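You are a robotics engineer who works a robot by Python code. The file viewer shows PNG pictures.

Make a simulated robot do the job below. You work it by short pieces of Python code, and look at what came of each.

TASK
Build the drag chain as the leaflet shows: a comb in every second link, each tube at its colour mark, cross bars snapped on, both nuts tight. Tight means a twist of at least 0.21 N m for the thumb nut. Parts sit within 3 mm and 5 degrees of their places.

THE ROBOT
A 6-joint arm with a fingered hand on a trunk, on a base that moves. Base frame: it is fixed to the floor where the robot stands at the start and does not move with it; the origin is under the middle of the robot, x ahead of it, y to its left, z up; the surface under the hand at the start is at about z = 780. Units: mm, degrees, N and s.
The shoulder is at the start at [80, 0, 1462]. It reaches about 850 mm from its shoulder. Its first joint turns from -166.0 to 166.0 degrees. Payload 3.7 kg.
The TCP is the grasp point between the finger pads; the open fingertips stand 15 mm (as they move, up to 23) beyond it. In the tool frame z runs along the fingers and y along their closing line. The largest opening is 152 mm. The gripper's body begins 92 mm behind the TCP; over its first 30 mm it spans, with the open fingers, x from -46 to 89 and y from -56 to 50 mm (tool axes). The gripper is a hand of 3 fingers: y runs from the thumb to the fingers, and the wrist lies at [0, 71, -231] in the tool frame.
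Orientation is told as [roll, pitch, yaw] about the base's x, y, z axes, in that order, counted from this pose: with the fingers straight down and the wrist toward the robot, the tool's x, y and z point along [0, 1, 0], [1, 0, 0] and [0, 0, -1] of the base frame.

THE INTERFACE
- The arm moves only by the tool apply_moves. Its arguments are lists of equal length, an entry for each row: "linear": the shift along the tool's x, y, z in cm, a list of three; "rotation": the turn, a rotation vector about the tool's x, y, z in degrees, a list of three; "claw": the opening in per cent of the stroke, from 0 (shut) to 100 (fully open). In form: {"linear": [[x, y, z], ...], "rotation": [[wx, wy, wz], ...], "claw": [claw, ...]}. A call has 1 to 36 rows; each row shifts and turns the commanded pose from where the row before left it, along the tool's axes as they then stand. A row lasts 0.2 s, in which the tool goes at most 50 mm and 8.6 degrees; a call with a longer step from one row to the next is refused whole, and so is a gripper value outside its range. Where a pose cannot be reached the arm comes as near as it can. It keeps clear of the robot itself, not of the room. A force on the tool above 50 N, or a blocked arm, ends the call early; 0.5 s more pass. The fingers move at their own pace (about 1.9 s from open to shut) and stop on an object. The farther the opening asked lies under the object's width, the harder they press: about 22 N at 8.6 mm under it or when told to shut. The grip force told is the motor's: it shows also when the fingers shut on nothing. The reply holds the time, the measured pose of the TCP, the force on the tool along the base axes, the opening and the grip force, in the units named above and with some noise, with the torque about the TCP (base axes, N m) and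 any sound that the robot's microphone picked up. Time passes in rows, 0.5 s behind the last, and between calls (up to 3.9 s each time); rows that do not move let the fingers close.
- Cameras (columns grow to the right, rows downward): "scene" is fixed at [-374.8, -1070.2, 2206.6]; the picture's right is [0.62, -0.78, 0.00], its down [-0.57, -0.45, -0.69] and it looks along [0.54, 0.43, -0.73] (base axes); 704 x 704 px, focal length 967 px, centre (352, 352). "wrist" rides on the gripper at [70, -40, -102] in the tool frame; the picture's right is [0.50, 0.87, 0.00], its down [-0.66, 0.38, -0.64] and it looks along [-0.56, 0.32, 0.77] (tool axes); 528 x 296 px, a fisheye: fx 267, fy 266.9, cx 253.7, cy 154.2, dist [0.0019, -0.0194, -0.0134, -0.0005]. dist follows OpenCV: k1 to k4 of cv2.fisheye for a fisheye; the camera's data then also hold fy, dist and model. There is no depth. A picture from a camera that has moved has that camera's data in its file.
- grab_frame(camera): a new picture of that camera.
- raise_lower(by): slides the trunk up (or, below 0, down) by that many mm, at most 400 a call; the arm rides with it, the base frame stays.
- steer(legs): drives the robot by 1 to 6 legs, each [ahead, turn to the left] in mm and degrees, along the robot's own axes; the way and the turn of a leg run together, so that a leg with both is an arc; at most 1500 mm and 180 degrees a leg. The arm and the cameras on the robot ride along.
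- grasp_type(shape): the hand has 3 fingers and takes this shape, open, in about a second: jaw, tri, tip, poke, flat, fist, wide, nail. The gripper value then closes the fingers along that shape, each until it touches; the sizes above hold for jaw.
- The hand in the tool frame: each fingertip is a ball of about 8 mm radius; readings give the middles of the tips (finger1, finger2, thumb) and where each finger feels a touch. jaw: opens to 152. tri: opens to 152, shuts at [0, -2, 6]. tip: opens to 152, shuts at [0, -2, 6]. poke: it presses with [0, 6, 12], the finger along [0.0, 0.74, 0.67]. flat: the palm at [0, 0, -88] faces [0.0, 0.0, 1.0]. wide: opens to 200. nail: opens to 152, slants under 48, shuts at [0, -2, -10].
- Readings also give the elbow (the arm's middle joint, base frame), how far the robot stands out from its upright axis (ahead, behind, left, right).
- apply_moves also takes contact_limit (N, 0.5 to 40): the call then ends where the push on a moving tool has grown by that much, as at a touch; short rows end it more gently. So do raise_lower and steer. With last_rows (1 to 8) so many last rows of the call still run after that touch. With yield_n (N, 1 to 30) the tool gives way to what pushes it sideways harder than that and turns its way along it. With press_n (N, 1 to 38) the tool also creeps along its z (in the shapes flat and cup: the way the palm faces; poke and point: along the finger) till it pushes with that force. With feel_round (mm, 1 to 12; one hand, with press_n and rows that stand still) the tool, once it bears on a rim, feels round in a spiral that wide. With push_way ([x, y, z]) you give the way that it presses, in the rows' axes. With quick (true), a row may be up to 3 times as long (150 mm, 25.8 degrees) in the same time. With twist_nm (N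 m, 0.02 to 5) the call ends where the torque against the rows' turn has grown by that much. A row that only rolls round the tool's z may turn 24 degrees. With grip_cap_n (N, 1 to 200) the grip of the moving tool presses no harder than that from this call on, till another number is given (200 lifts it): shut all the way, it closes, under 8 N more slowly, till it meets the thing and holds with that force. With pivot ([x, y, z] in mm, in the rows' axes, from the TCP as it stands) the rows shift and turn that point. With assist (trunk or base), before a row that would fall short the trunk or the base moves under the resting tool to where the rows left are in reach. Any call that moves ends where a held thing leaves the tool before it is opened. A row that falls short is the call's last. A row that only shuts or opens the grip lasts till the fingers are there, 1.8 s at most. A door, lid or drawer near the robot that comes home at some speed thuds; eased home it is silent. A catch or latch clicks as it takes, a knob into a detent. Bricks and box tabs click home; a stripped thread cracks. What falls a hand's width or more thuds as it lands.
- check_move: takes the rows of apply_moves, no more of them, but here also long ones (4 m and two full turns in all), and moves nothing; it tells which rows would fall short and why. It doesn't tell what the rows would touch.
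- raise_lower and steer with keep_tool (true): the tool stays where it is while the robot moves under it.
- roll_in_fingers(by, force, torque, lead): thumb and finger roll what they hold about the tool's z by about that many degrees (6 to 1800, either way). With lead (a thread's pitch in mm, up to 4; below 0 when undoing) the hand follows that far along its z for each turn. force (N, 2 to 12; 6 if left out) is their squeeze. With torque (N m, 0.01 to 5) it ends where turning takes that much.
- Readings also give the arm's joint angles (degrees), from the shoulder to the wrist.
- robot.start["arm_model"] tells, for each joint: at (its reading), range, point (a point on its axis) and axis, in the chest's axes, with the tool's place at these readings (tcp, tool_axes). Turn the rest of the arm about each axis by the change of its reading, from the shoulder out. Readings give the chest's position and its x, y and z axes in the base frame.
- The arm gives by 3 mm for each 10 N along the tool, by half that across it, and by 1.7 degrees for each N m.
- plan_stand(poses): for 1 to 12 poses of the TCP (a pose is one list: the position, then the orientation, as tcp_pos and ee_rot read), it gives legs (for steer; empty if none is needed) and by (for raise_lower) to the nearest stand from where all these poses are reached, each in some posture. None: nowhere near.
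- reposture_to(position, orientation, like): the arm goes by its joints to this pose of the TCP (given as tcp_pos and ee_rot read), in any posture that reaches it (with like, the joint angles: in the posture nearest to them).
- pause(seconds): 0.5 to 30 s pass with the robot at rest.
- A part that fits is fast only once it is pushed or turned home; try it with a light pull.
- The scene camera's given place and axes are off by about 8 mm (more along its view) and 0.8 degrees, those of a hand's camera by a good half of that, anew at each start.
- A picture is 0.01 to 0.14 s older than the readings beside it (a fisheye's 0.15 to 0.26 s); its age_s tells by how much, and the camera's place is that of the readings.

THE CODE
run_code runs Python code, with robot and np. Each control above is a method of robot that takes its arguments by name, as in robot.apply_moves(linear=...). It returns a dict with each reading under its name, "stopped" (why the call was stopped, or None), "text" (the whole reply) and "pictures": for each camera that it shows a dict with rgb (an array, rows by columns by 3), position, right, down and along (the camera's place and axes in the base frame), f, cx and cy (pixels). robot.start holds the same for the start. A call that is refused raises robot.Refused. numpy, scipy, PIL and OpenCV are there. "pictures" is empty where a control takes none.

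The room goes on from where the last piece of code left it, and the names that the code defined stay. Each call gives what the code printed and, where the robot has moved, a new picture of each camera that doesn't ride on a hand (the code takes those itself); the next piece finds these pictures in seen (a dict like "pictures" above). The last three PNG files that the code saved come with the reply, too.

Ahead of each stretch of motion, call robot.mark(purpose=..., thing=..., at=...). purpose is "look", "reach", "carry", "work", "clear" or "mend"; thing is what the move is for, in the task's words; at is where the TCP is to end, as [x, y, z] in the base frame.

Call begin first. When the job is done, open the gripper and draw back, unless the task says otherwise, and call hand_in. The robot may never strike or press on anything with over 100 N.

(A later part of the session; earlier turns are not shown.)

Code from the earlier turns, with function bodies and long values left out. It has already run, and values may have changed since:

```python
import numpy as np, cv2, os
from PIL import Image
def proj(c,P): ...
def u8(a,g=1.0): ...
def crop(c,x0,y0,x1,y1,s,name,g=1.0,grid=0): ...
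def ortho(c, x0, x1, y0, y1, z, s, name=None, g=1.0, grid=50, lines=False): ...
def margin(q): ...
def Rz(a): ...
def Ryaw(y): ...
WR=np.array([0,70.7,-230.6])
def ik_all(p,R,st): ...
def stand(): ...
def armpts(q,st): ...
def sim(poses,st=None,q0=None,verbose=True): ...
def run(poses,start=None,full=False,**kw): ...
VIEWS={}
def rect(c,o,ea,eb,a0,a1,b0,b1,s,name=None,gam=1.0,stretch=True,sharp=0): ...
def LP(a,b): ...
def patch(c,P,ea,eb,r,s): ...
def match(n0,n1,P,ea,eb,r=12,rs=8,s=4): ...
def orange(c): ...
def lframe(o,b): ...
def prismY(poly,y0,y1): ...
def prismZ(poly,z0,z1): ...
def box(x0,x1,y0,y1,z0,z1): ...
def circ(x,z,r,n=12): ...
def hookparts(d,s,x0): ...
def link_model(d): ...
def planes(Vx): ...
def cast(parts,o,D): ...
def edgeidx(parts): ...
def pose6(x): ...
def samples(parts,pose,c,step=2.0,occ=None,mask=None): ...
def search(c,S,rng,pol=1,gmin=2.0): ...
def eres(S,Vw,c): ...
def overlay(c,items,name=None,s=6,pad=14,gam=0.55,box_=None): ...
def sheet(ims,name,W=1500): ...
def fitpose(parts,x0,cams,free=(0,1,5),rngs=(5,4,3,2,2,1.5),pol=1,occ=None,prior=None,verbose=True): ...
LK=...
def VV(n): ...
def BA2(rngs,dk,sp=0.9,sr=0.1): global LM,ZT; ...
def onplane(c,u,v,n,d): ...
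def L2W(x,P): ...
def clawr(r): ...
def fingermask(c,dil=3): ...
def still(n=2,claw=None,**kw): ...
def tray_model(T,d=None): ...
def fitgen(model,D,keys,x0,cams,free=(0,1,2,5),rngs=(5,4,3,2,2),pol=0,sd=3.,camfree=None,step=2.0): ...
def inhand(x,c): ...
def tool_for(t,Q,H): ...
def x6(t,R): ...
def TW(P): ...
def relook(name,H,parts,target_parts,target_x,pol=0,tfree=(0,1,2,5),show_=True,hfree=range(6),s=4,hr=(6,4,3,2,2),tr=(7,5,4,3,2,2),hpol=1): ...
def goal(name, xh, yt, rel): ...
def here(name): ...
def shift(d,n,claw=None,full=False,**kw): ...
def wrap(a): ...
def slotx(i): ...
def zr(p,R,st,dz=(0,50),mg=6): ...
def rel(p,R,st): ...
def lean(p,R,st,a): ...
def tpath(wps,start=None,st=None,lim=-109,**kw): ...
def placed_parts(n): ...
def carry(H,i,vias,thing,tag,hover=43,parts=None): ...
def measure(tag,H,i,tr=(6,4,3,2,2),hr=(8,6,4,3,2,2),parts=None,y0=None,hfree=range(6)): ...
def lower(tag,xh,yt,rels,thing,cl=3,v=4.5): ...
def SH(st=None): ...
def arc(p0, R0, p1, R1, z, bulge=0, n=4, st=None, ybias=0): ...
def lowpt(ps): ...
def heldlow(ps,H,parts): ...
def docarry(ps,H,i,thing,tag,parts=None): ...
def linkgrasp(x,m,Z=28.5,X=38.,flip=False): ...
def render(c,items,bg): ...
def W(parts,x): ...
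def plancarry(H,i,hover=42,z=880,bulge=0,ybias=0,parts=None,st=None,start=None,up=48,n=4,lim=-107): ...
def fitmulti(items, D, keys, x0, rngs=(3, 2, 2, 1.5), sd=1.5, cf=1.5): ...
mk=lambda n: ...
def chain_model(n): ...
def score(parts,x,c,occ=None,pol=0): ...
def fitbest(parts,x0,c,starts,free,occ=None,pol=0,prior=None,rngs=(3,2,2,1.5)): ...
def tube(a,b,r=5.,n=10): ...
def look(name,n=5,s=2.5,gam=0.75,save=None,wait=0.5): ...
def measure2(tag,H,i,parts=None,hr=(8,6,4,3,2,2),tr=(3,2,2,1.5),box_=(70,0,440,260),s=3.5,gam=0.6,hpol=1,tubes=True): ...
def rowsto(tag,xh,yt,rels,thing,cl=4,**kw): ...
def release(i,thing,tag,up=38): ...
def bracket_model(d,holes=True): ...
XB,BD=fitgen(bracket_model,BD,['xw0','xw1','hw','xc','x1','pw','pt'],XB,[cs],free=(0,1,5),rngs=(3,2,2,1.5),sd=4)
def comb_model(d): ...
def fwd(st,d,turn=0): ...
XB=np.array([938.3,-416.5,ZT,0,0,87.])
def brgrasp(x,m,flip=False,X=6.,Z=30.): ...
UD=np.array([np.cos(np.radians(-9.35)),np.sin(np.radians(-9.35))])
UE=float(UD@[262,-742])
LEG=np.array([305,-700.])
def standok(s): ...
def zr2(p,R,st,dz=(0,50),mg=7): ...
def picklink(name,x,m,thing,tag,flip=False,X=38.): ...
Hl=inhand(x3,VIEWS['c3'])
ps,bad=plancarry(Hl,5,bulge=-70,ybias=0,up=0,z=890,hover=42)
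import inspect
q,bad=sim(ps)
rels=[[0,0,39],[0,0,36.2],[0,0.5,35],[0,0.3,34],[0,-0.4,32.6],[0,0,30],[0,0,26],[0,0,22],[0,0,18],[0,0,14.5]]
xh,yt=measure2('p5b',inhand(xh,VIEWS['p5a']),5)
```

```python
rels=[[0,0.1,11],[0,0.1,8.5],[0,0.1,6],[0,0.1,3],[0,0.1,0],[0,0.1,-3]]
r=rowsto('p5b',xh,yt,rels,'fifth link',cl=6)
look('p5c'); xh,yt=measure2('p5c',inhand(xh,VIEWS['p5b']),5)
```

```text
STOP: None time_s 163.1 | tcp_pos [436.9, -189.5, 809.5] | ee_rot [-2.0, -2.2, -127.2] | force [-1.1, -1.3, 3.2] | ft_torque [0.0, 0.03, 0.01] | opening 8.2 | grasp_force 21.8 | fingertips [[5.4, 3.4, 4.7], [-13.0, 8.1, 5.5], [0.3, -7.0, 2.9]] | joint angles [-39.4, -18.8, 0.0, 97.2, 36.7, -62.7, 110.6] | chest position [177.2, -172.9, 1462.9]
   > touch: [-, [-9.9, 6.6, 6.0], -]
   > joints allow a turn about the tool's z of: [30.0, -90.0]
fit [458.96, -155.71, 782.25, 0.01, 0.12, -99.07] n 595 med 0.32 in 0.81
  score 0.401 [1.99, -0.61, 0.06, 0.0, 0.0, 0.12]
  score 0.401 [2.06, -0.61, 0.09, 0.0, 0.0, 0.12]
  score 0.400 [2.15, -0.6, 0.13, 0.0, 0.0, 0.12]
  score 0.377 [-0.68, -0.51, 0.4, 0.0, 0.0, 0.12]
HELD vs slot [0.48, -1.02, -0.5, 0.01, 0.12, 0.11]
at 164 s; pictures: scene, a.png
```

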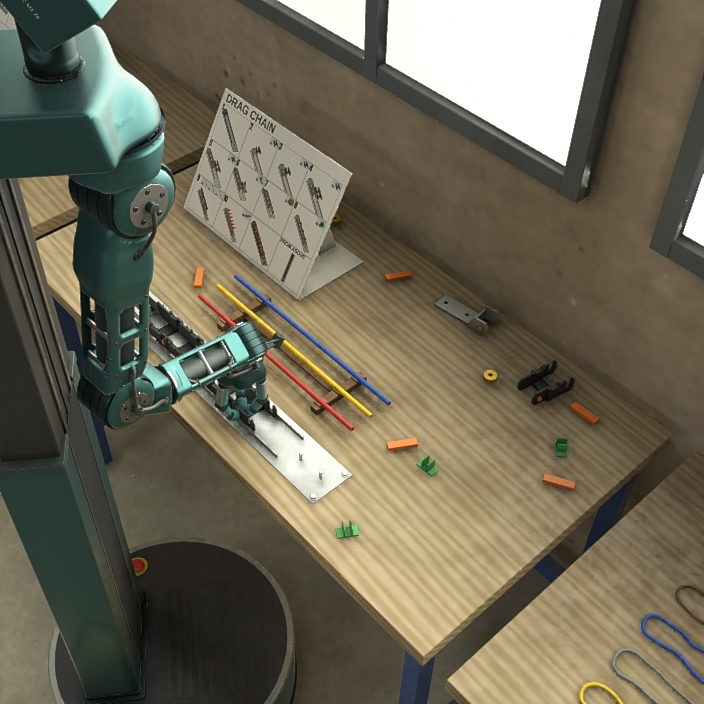

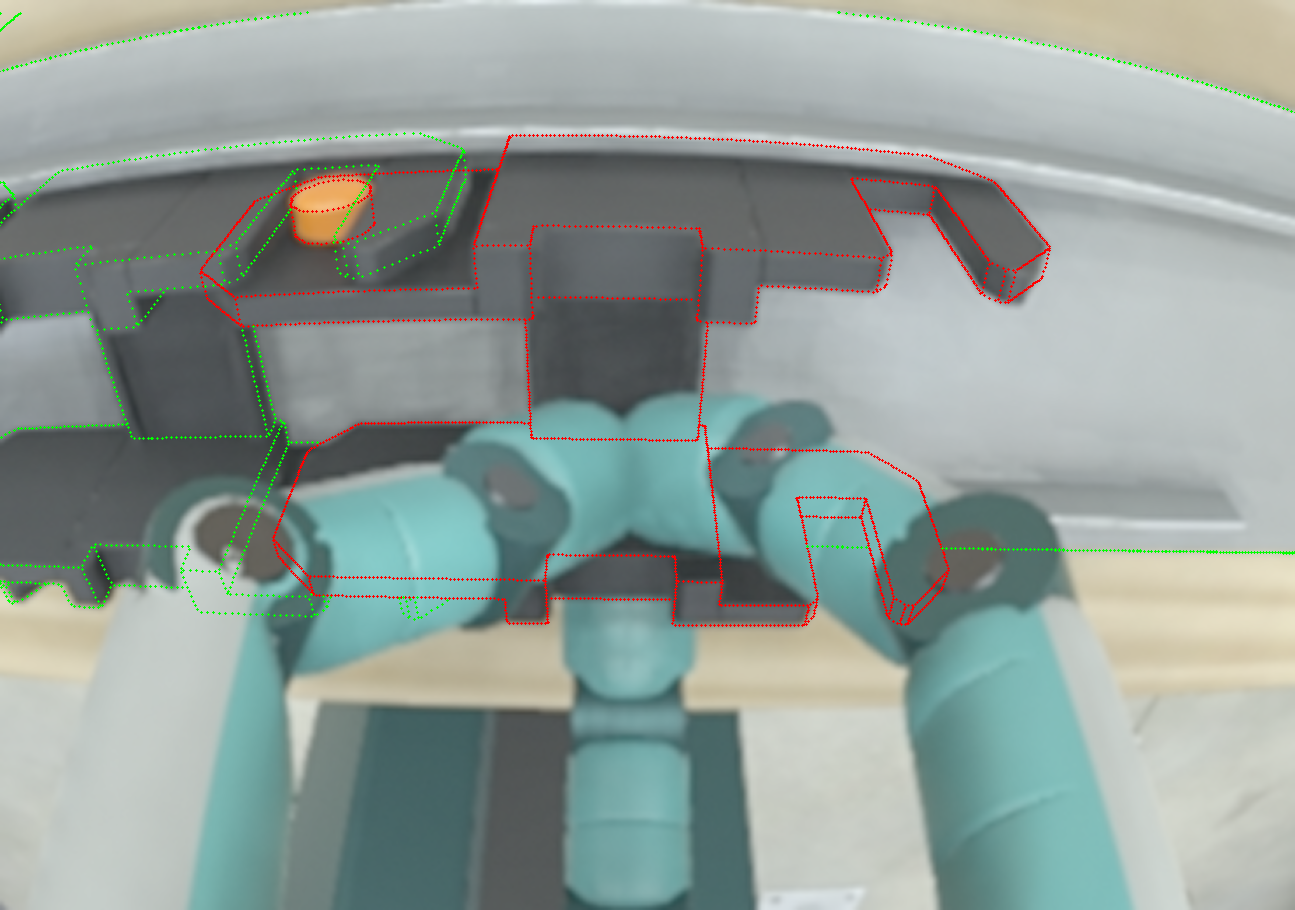

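```python
x5=release(5,'fifth link','r5')
```

```text
STOP: None time_s 164.7 | tcp_pos [435.8, -187.3, 808.3] | ee_rot [-2.1, -2.3, -127.2] | force [1.1, -0.4, -0.9] | ft_torque [0.03, 0.02, -0.02] | opening 37.1 | grasp_force 0.0 | fingertips [[22.8, 12.9, 5.9], [-23.0, 12.4, 5.7], [-0.4, -26.0, 6.6]] | joint angles [-39.5, -18.7, 0.0, 97.0, 36.7, -62.5, 110.5] | chest position [177.7, -172.9, 1462.8]
   > mean force: [-0.26, -0.1, 0.86]
   > joints allow a turn about the tool's z of: [30.0, -90.0]
STOP: None time_s 165.9 | tcp_pos [435.8, -189.5, 846.3] | ee_rot [-2.1, -2.3, -127.3] | force [-0.6, 0.9, -0.8] | ft_torque [-0.01, -0.01, -0.02] | opening 36.5 | grasp_force 0.0 | fingertips [[21.8, 13.3, 5.5], [-23.0, 12.4, 5.7], [-0.4, -26.0, 6.6]] | joint angles [-39.5, -20.4, 0.0, 106.4, 34.7, -68.9, 115.5] | chest position [177.6, -172.9, 1462.8]
   > joints allow a turn about the tool's z of: [30.0, -70.0]
fit [462.59, -156.08, 782.08, -0.05, 0.16, -99.44] n 585 med 0.34 in 0.79
link 5 vs nominal [2.24, 2.01, -0.42, -0.05, 0.16, -0.04]
at 166 s; pictures: scene, a.png
```

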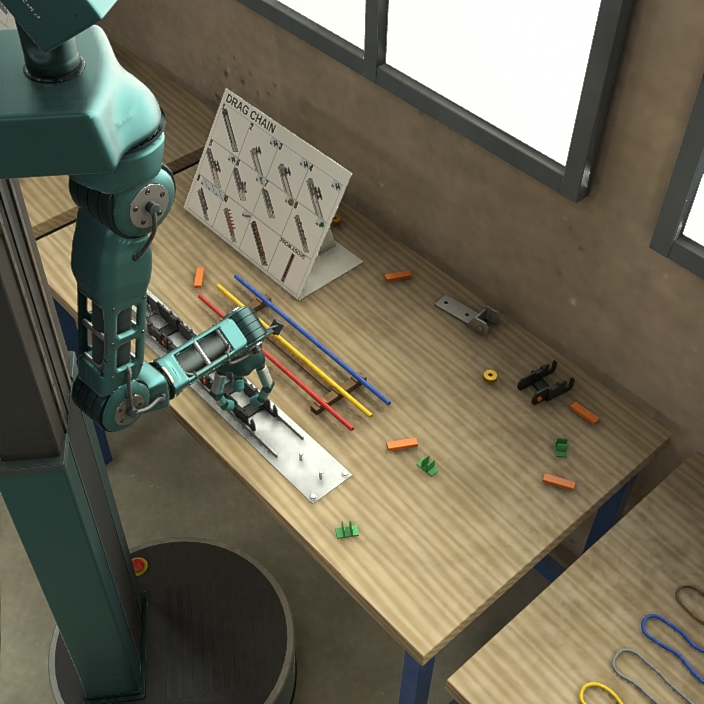

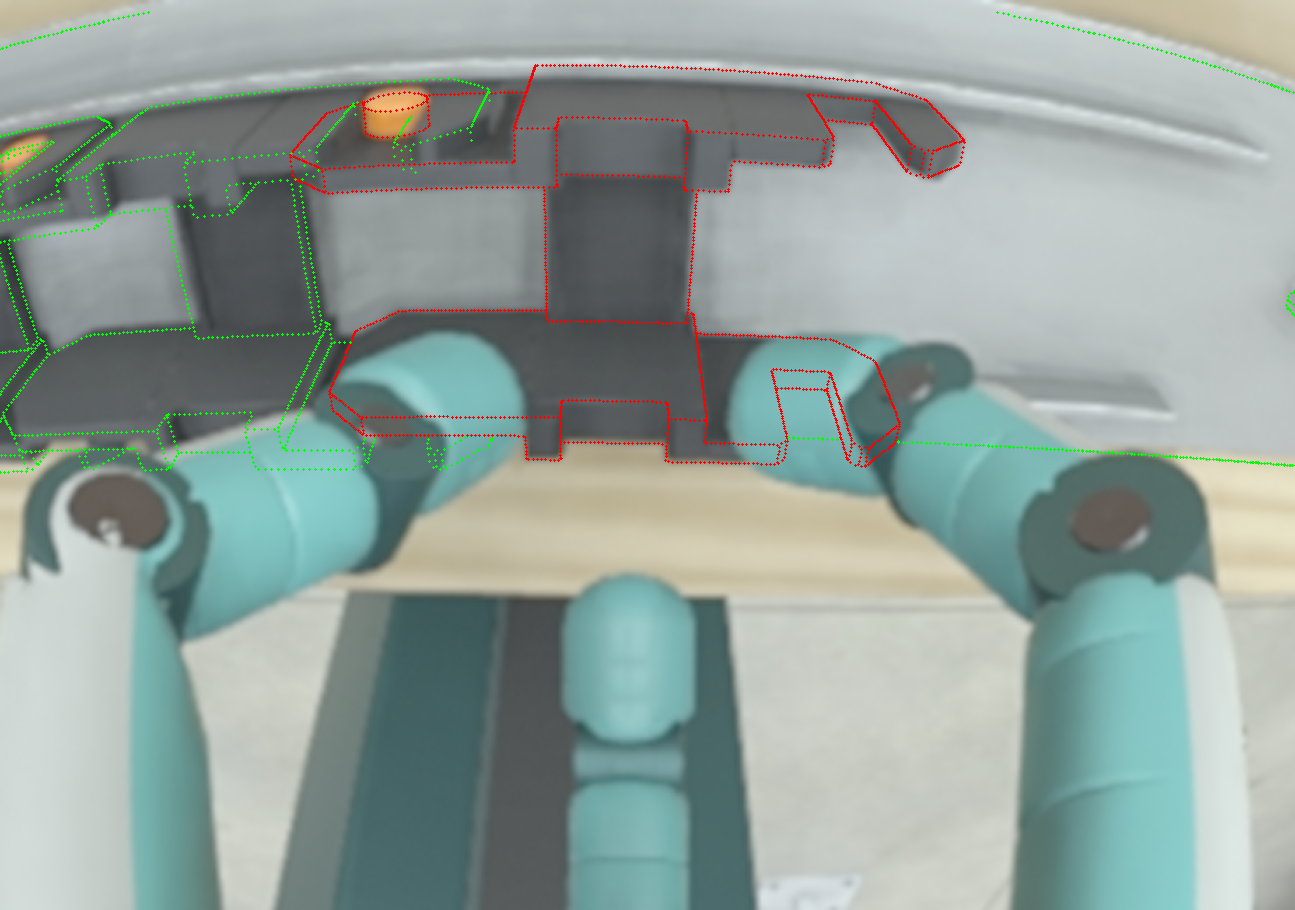

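```python
print(stand(), BD, XB, LK)
```

```text
(177.6, -172.9, np.float64(-44.14103286878061), 1462.8) {'xw0': np.float64(22.775411488328714), 'xw1': np.float64(23.247724138119295), 'hw': np.float64(31.242467444251908), 'xc': np.float64(22.40330588038789), 'x1': np.float64(126.960884239867), 'pw': np.float64(19.349448405105864), 'pt': np.float64(2.1592997302034647), 'h1': 50.0, 'h2': 106.0, 'hr': 3.6} [ 938.3 -416.5  779.     0.     0.    87. ] {'a': array([ 777.5, -208.1,  778. ,    0. ,    0. ,   26.2]), 'b': array([ 773.3, -425.7,  778. ,    0. ,    0. ,   91.5]), 'c': array([ 688.1, -547.7,  778. ,    0. ,    0. ,  110.9]), 'd': array([ 833.7, -587.4,  778. ,    0. ,    0. ,  -20. ]), 'e': array([ 589.7, -688. ,  778. ,    0. ,    0. ,  154.1]), 'f': array([ 353.3, -606.6,  778. ,    0. ,    0. ,   -6.1])}
at 166 s; pictures: none, as the robot has not moved
```

```python
def standok2(s):
    M=Rz(s[2])[:2,:2]; col=np.array([[-48,118],[-48,-118],[-230,118],[-230,-118]])@M.T+s[:2]
    return UE-(col@UD).max(), np.linalg.norm(np.array(s[:2])-LEG)-268-35
def feas(p,R,st,dz=(0,45),mg=7):
    mm=1e9
    for d in dz:
        s=ik_all(p+[0,0,d],R,st)
        if not s or s[1][3]<26: return -99
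        mm=min(mm,margin(s[1]))
        w=(p+R@WR)[:2]-SH(st)
        if np.linalg.norm(w)<110: return -98
    return mm
import time
t0=time.time()
res=[]
VD=np.array([-UD[1],UD[0]])
for h in (-9.4,-25,-40):
  for v in (-60,-120,-180,-240,-300,-340):
    for gap in (30,80,130):
        s=(0,0,h,1460); b=UD*0+VD*v; c0=standok2((b[0],b[1],h,1460))[0]; b=b+UD*(c0-gap); st=(b[0],b[1],h,1460)
        if standok2(st)[1]<10: continue
        o6=[];ob=[]
        for zc in (1470,1400,1330):
          st=st[:3]+(zc,)
          for m in range(6):
            for fl in (False,True):
                a=linkgrasp(LK['d'],m,flip=fl); b2=linkgrasp(slotx(6),m,flip=fl)
                if feas(*a,st)>6 and feas(*b2,st)>6: o6.append((zc,m,int(fl),rel(*a,st),rel(*b2,st)))
                a=brgrasp(XB,m,flip=fl); b2=brgrasp(slotx(7),m,flip=fl)
                if feas(*a,st)>6 and feas(*b2,st)>6: ob.append((zc,m,int(fl),rel(*a,st),rel(*b2,st)))
        if o6 or ob: print(np.round(st[:3]).tolist(),'sh',SH(st).round().tolist(),'\n   L6',o6,'\n   BR',ob)
print(time.time()-t0)
```

```text
1.3059289455413818
at 166 s; pictures: none, as the robot has not moved
```

```python
def zfe(p,R,st,mg=7):
    ok=[]
    for zc in range(1230,1480,30):
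        s=st[:3]+(zc,)
        if feas(p,R,s)>=mg:
            q=ik_all(p,R,s)[1]; A,ra=armpts(q,s)
            if (A[:,2]-ra).min()>850: ok.append(zc)
    return (ok[0],ok[-1]) if ok else None
t0=time.time()
for h in (-9.4,-30):
  for v in (0,-60,-120,-200,-260,-320):
    for gap in (30,90):
        b=VD*v; c0=standok2((b[0],b[1],h,1460))[0]; b=b+UD*(c0-gap); st=(b[0],b[1],h,1460)
        if standok2(st)[1]<10: continue
        o6=[];ob=[]
        for m in range(6):
            for fl in (False,True):
                a=linkgrasp(LK['d'],m,flip=fl); b2=linkgrasp(slotx(6),m,flip=fl)
                za=zfe(*a,st); zb=za and zfe(*b2,st)
                if za and zb: o6.append((m,int(fl),rel(*a,st),za,rel(*b2,st),zb))
                a=brgrasp(XB,m,flip=fl); b2=brgrasp(slotx(7),m,flip=fl)
                za=zfe(*a,st); zb=za and zfe(*b2,st)
                if za and zb: ob.append((m,int(fl),rel(*a,st),za,rel(*b2,st),zb))
        print(np.round(st[:3]).tolist(),'sh',SH(st).round().tolist(),'\n   L6',o6,'\n   BR',ob)
print(time.time()-t0)
```

```text
[392.0, -64.0, -9.0] sh [471.0, -78.0] 
   L6 [] 
   BR [(0, 0, -141, (1230, 1380), 66, (1470, 1470)), (0, 1, -144, (1230, 1320), 76, (1410, 1470)), (1, 1, -79, (1230, 1230), 130, (1320, 1470))]
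[332.0, -55.0, -9.0] sh [411.0, -68.0] 
   L6 [] 
   BR []
[382.0, -124.0, -9.0] sh [461.0, -137.0] 
   L6 [] 
   BR [(0, 0, -147, (1230, 1410), 59, (1470, 1470)), (0, 1, -150, (1230, 1350), 71, (1440, 1470)), (1, 1, -84, (1260, 1290), 120, (1350, 1470))]
[323.0, -114.0, -9.0] sh [402.0, -127.0] 
   L6 [] 
   BR []
[372.0, -183.0, -9.0] sh [451.0, -196.0] 
   L6 [] 
   BR [(0, 1, -157, (1230, 1380), 62, (1440, 1470))]
[313.0, -173.0, -9.0] sh [392.0, -186.0] 
   L6 [] 
   BR [(1, 1, -92, (1230, 1230), 79, (1380, 1470))]
[359.0, -262.0, -9.0] sh [438.0, -275.0] 
   L6 [] 
   BR []
[300.0, -252.0, -9.0] sh [379.0, -265.0] 
   L6 [] 
   BR []
[349.0, -321.0, -9.0] sh [428.0, -334.0] 
   L6 [] 
   BR []
[290.0, -311.0, -9.0] sh [369.0, -324.0] 
   L6 [] 
   BR []
[340.0, -380.0, -9.0] sh [419.0, -393.0] 
   L6 [(0, 1, 88, (1260, 1380), -68, (1440, 1470)), (3, 1, -79, (1320, 1350), 70, (1410, 1470))] 
   BR []
[280.0, -370.0, -9.0] sh [359.0, -384.0] 
   L6 [(3, 0, -76, (1230, 1230), 74, (1410, 1470)), (3, 1, -81, (1230, 1260), 95, (1350, 1470))] 
   BR [(5, 1, 112, (1230, 1320), -77, (1380, 1470))]
[348.0, -57.0, -30.0] sh [417.0, -97.0] 
   L6 [] 
   BR [(0, 1, -149, (1230, 1230), 62, (1470, 1470))]
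[288.0, -47.0, -30.0] sh [358.0, -87.0] 
   L6 [] 
   BR []
[338.0, -116.0, -30.0] sh [407.0, -156.0] 
   L6 [] 
   BR [(1, 1, -89, (1230, 1230), 94, (1350, 1470))]
[279.0, -107.0, -30.0] sh [348.0, -147.0] 
   L6 [] 
   BR []
[328.0, -176.0, -30.0] sh [397.0, -216.0] 
   L6 [] 
   BR []
[269.0, -166.0, -30.0] sh [338.0, -206.0] 
   L6 [] 
   BR []
[315.0, -255.0, -30.0] sh [384.0, -295.0] 
   L6 [(2, 0, -135, (1230, 1350), 53, (1470, 1470))] 
   BR []
[256.0, -245.0, -30.0] sh [325.0, -285.0] 
   L6 [(2, 0, -138, (1230, 1230), 75, (1410, 1470))] 
   BR []
[305.0, -314.0, -30.0] sh [375.0, -354.0] 
   L6 [] 
   BR []
[246.0, -304.0, -30.0] sh [316.0, -344.0] 
   L6 [(2, 0, -143, (1230, 1260), 62, (1470, 1470))] 
   BR [(5, 1, 117, (1230, 1230), -61, (1470, 1470))]
[296.0, -373.0, -30.0] sh [365.0, -413.0] 
   L6 [(0, 1, 85, (1230, 1290), -57, (1470, 1470)), (3, 0, -79, (1260, 1290), 73, (1410, 1470)), (3, 1, -84, (1230, 1290), 90, (1350, 1470))] 
   BR [(5, 1, 109, (1230, 1320), -90, (1350, 1470))]
[236.0, -363.0, -30.0] sh [306.0, -403.0] 
   L6 [] 
   BR []
6.022365093231201
at 166 s; pictures: none, as the robot has not moved
```

```python
print(list(VIEWS.keys()))
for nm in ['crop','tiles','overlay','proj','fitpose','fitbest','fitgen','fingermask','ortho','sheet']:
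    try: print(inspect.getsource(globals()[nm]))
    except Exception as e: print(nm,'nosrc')
for k in VIEWS:
    try:
        c=VV(k); P=L2W(XB,[40,0,10]); uv=proj(c,P); d=np.linalg.norm(P-c['position'])
        h,w=c['rgb'].shape[:2]; uv=np.ravel(uv)
        if 0<uv[0]<w and 0<uv[1]<h and (P-c['position'])@c['along']>0: print(k,uv.round(),round(d))
    except Exception as e: print(k,'err',e)
```

```text
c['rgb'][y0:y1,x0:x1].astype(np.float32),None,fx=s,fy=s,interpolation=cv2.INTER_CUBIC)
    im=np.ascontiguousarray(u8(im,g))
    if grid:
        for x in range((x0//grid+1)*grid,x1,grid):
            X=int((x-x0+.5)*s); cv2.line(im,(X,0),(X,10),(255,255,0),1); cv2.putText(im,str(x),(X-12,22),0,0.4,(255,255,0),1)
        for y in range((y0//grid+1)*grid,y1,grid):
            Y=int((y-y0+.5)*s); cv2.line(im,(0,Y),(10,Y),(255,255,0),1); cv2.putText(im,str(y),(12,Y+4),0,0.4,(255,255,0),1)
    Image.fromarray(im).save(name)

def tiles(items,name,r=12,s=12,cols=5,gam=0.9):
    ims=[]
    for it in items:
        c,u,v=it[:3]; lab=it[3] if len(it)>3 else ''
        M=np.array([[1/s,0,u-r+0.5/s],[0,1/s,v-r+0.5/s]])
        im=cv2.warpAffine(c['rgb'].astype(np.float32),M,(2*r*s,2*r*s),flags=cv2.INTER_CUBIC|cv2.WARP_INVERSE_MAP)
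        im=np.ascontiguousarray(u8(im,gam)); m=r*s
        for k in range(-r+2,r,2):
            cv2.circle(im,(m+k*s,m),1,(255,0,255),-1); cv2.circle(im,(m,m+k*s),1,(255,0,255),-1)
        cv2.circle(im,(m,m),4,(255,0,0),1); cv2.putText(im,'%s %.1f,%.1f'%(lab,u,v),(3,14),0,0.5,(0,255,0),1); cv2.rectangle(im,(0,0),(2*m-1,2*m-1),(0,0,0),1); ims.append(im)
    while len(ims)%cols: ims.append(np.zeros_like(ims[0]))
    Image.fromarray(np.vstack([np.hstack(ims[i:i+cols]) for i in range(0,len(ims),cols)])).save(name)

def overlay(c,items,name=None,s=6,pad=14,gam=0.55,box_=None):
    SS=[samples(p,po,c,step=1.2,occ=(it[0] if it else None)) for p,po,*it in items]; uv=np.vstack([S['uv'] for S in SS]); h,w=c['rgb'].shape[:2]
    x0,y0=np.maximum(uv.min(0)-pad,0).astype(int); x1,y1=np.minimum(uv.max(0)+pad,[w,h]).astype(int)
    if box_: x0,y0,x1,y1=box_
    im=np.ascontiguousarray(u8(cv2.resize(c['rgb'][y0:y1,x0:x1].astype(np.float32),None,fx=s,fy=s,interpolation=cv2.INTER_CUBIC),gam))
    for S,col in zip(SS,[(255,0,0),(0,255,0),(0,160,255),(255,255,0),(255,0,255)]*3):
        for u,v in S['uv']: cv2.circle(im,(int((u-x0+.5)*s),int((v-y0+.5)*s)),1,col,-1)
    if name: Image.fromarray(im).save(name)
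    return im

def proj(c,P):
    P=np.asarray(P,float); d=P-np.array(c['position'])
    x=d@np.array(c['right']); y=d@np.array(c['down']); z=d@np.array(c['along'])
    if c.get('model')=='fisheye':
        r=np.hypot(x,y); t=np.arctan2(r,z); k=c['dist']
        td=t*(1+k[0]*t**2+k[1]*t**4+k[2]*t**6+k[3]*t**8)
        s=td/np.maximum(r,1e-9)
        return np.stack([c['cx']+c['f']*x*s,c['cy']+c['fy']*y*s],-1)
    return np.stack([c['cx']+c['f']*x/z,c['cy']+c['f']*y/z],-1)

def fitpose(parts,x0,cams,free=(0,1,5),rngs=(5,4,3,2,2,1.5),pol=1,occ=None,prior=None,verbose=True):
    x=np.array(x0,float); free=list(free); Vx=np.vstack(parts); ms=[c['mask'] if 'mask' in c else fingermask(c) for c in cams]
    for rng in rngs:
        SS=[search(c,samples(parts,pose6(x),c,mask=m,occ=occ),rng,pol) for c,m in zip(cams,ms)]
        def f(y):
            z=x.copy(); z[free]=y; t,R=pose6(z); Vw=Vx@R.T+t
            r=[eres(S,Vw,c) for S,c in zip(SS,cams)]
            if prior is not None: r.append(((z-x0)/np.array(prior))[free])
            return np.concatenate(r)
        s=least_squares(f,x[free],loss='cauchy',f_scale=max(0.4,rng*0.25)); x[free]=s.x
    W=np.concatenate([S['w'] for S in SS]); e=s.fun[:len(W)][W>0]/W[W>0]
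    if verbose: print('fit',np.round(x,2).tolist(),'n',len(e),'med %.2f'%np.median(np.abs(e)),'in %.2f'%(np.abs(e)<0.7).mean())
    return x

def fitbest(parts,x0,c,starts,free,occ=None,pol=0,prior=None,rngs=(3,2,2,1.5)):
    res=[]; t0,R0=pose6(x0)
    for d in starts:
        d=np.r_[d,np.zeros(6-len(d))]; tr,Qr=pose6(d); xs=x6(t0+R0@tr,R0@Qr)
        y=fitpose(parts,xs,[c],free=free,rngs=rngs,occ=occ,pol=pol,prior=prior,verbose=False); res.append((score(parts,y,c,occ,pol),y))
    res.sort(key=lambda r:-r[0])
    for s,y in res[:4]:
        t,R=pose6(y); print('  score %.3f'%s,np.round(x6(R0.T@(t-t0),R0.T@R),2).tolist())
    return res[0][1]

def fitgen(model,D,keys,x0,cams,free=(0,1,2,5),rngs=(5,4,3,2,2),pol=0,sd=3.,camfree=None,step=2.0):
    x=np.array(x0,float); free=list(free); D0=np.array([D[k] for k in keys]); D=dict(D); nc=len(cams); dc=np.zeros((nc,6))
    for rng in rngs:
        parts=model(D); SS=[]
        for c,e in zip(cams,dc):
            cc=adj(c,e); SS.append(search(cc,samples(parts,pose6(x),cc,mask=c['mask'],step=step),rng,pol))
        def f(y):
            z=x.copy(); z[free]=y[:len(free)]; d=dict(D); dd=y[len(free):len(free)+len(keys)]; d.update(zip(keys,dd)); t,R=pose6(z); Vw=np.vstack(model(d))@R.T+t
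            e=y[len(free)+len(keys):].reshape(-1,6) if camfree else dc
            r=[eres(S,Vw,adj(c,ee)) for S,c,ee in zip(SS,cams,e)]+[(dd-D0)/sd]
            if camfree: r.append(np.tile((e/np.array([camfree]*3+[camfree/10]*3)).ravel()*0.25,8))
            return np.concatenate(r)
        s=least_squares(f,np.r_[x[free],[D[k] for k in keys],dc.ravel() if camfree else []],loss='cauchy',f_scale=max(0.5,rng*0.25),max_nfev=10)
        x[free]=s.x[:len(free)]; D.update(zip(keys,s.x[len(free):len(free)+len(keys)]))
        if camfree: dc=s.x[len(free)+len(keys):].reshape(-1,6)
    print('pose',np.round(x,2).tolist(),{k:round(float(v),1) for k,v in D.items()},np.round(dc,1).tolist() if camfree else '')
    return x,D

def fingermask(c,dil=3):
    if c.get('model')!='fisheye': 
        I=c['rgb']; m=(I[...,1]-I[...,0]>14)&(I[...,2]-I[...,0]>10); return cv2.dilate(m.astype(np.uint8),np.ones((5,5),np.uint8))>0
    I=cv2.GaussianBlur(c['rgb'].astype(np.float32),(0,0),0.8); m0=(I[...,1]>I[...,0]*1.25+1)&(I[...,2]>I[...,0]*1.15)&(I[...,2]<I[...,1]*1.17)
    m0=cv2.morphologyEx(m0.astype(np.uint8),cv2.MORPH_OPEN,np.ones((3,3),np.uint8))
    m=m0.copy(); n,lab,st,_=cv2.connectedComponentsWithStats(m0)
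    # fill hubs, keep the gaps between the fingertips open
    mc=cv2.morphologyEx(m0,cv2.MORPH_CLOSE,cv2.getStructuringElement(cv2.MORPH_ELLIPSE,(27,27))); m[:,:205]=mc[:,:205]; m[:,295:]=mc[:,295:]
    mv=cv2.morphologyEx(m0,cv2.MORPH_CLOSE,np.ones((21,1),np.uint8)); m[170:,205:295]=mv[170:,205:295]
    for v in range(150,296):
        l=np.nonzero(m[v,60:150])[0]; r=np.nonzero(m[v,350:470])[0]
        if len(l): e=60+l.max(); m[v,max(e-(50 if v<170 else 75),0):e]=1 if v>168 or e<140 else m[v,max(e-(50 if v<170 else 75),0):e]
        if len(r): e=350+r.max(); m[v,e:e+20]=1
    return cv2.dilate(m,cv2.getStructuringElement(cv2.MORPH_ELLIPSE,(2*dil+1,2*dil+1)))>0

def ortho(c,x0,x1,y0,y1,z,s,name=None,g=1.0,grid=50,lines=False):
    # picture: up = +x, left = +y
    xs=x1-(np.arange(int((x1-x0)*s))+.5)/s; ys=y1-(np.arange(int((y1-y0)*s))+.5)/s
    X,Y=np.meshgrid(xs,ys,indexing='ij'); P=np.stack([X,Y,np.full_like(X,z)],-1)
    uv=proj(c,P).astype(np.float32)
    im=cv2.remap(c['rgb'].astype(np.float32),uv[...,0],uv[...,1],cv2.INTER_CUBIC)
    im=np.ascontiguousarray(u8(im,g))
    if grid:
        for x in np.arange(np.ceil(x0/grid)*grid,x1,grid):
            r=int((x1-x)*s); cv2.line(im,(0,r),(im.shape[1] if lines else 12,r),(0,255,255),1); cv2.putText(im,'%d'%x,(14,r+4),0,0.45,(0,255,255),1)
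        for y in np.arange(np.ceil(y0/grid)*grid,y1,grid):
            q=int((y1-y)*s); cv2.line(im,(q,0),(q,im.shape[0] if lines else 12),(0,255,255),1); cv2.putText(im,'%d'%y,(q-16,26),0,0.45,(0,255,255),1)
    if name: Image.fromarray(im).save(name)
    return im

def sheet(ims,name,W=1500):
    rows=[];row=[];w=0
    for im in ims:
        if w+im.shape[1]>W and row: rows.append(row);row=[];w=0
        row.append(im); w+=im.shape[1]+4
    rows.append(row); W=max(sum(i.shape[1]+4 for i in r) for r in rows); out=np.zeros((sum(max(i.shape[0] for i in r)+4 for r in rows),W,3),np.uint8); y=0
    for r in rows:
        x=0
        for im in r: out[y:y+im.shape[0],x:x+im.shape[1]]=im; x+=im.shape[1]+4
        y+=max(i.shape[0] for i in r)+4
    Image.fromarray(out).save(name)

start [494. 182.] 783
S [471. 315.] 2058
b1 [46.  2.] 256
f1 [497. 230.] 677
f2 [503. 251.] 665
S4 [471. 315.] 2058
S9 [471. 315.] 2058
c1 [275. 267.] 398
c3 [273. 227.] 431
at 166 s; pictures: none, as the robot has not moved
```

```python
def zoom(c,P,r=30,s=8,gam=0.75):
    u,v=np.ravel(proj(c,P)); M=np.array([[1/s,0,u-r+0.5/s],[0,1/s,v-r+0.5/s]])
    return np.ascontiguousarray(u8(cv2.warpAffine(c['rgb'].astype(np.float32),M,(2*r*s,2*r*s),flags=cv2.INTER_CUBIC|cv2.WARP_INVERSE_MAP),gam))
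P=L2W(XB,[45,0,12])
sheet([zoom(VV('S9'),P,40,9),zoom(VV('b1'),P+[0,-20,0],60,6),zoom(VV('c1'),P,45,8),zoom(VV('c3'),P,45,8)],'a.png')
```

```text
at 166 s; pictures: a.png
```

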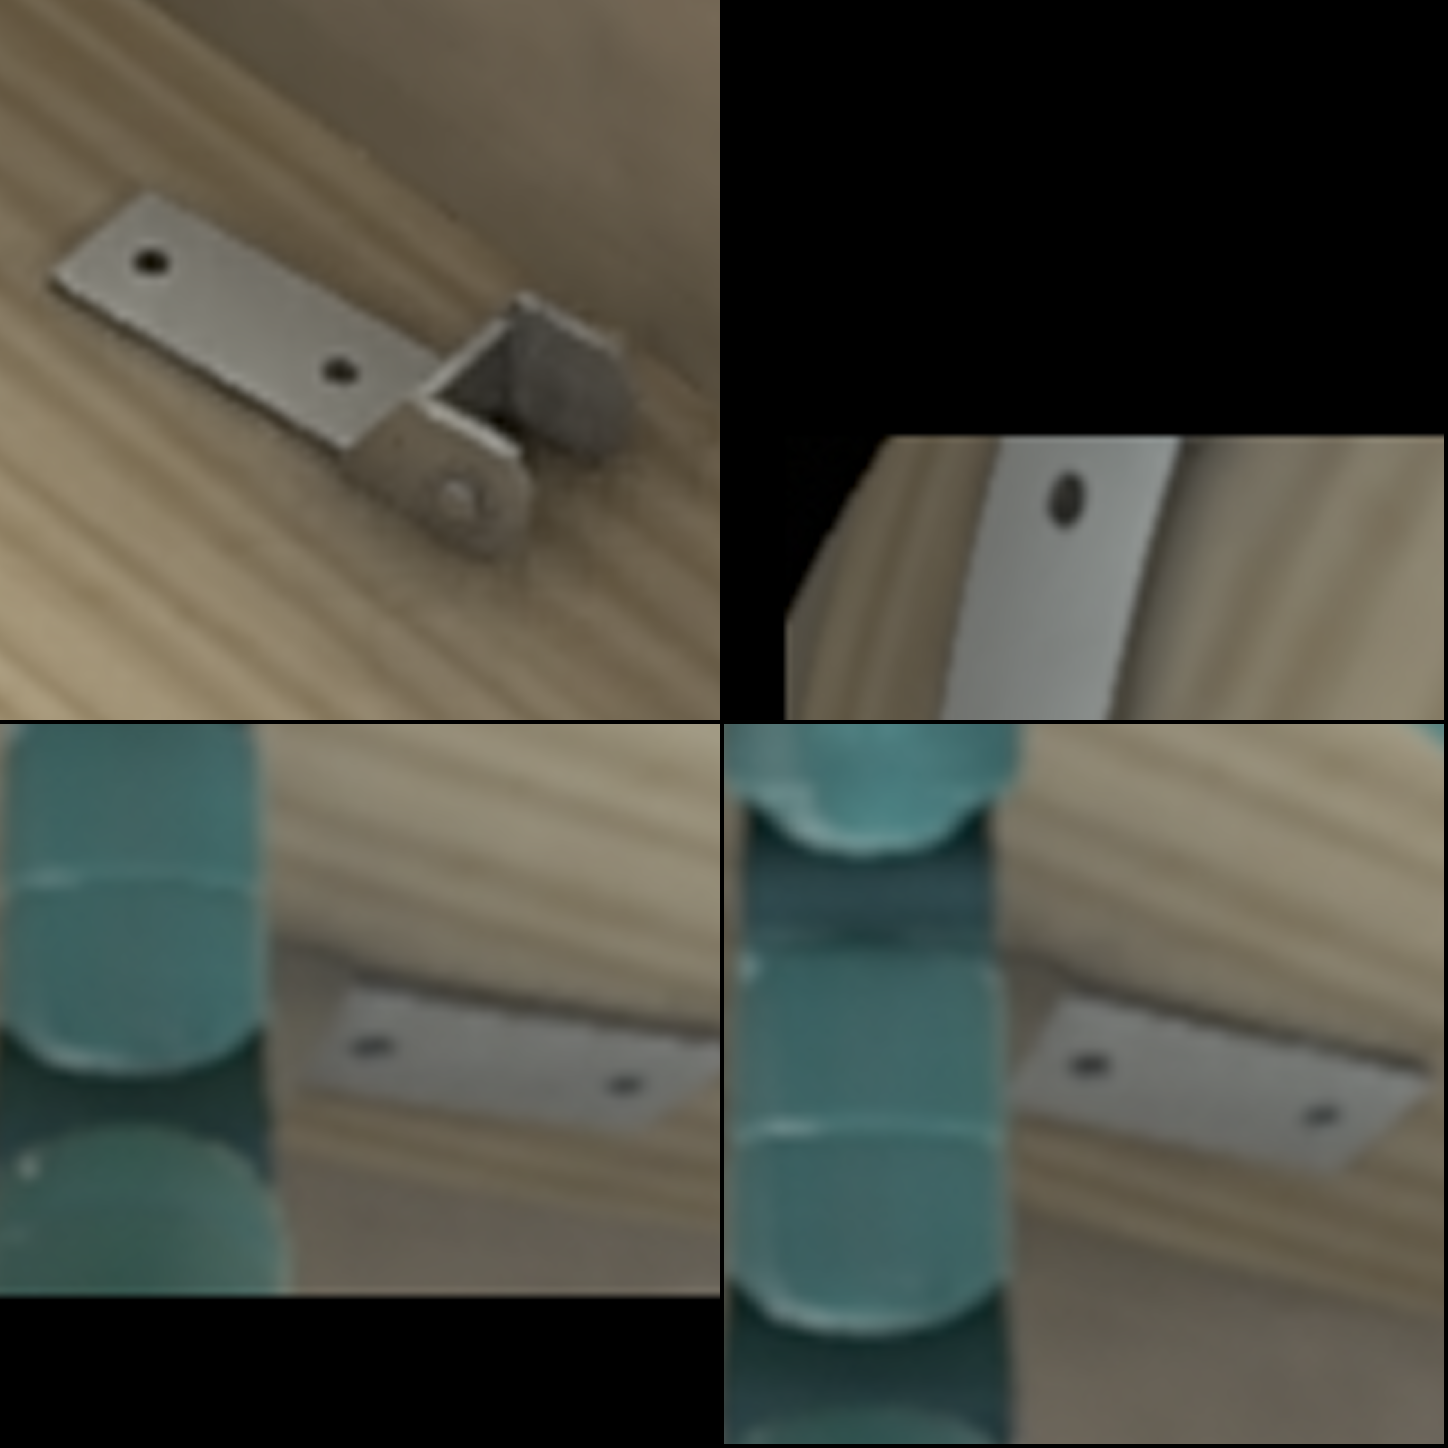

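```python
BD.update(xw0=20.5,xw1=24.,hw=33.,xc=24.,x1=122.,pw=20.,pt=3.,hr=3.9)
def bracket_parts(d=BD):
    return bracket_model(d)+[prismZ(circ(d['h1'],0,d['hr']),d['pt']-0.05,d['pt']+0.05),prismZ(circ(d['h2'],0,d['hr']),d['pt']-0.05,d['pt']+0.05)]
def bwgrasp(x,k,Z=30.,X=20.5,Y=0):
    return L2W(x,[X,Y,Z]),Ryaw(x[5]+120*k)
BP=bracket_parts()
c=VV('p5a'); p,R=here('p5a'); ims=[]
for k in range(3):
    pg,Rg=bwgrasp(np.zeros(6),k); Hh=(Rg.T@(-pg),Rg.T)
    t=p+R@Hh[0];Q=R@Hh[1]
    im=overlay(c,[(BP,(t,Q))],None,s=2,box_=(40,0,470,296),gam=0.7); ims.append(im)
sheet(ims,'a.png',W=1800)
```

```text
at 166 s; pictures: a.png
```

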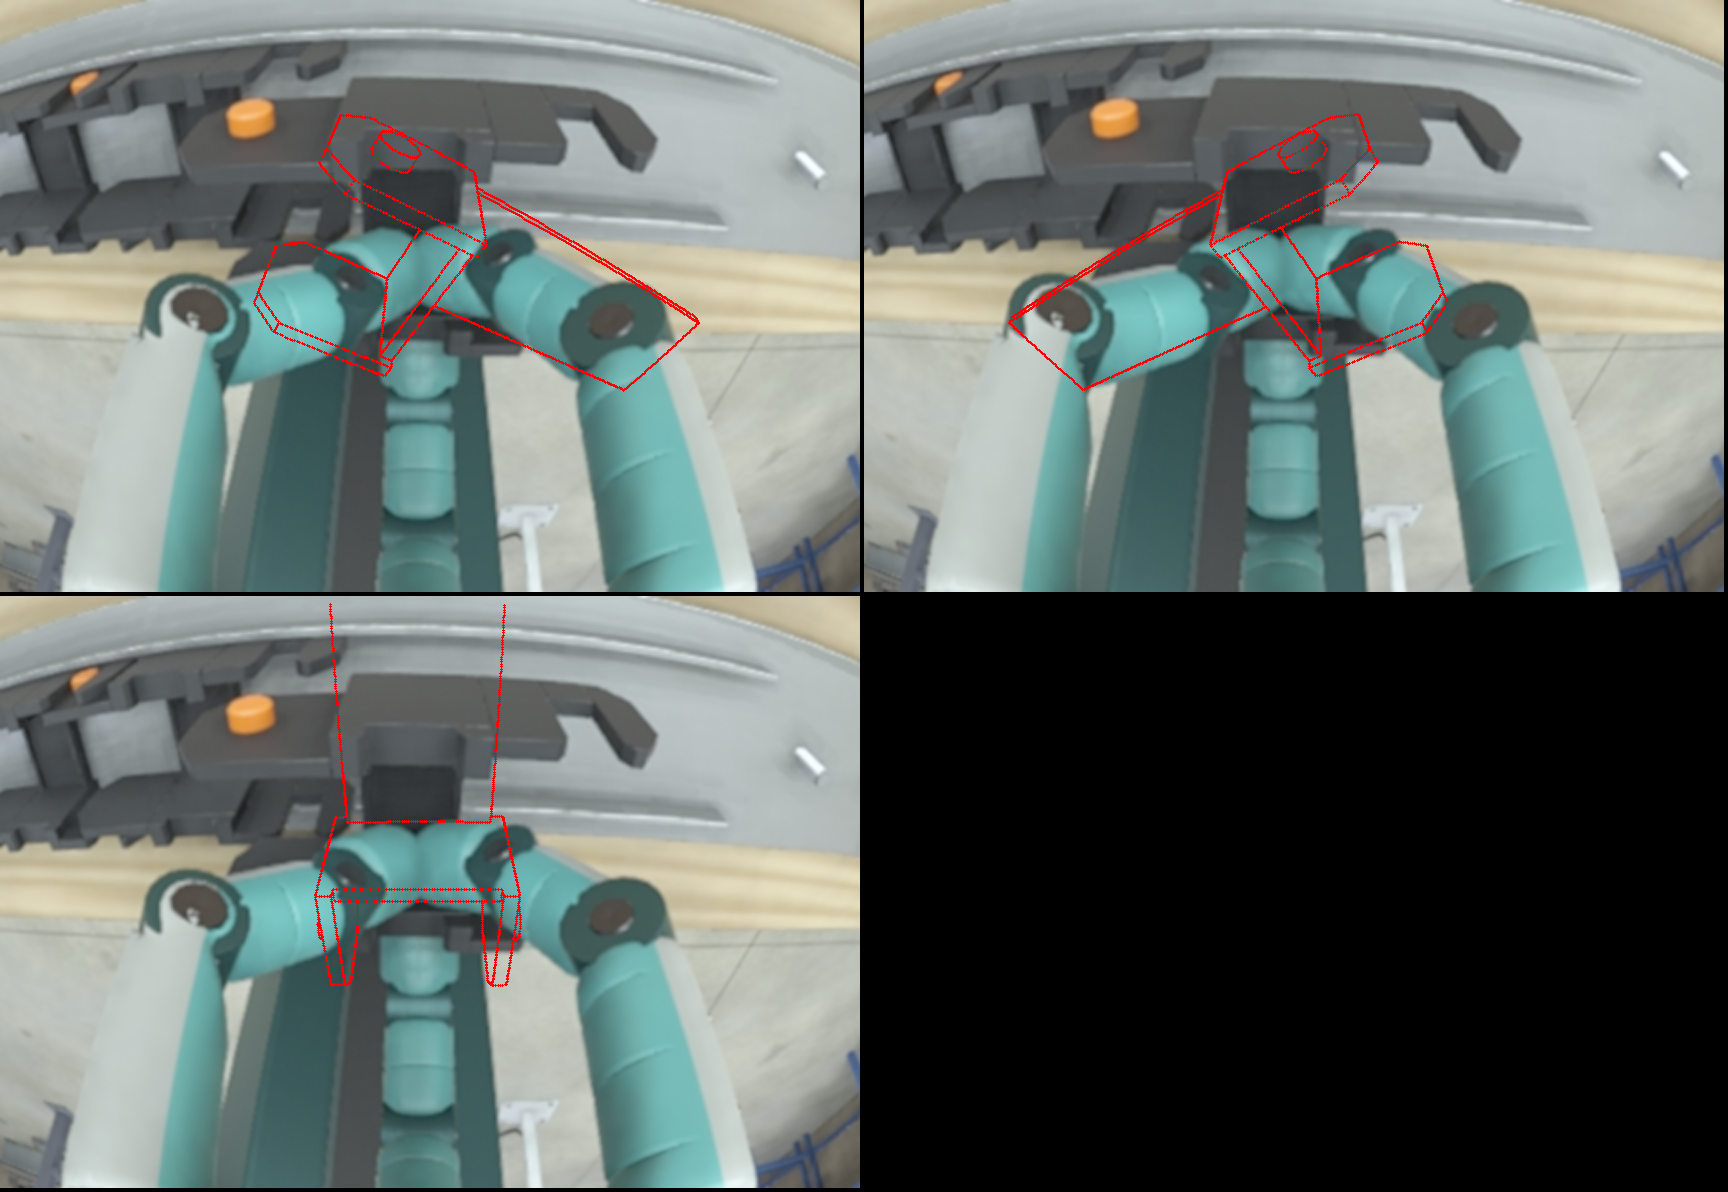

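```python
c=VV('S9')
crop(c,250,0,704,470,3,'a.png',g=0.8,grid=50) if False else None
im=ortho(c,700,1150,-850,250,779,1.3,None,g=0.8,grid=50,lines=True)
Image.fromarray(im).save('a.png')
ims=[np.ascontiguousarray(u8(cv2.resize(VV(k)['rgb'].astype(np.float32),None,fx=1.6,fy=1.6,interpolation=cv2.INTER_CUBIC),0.75)) for k in ['start','b1','c1','c3','f1','f2']]
sheet(ims,'b.png',W=1750)
```

```text
at 166 s; pictures: a.png, b.png
```

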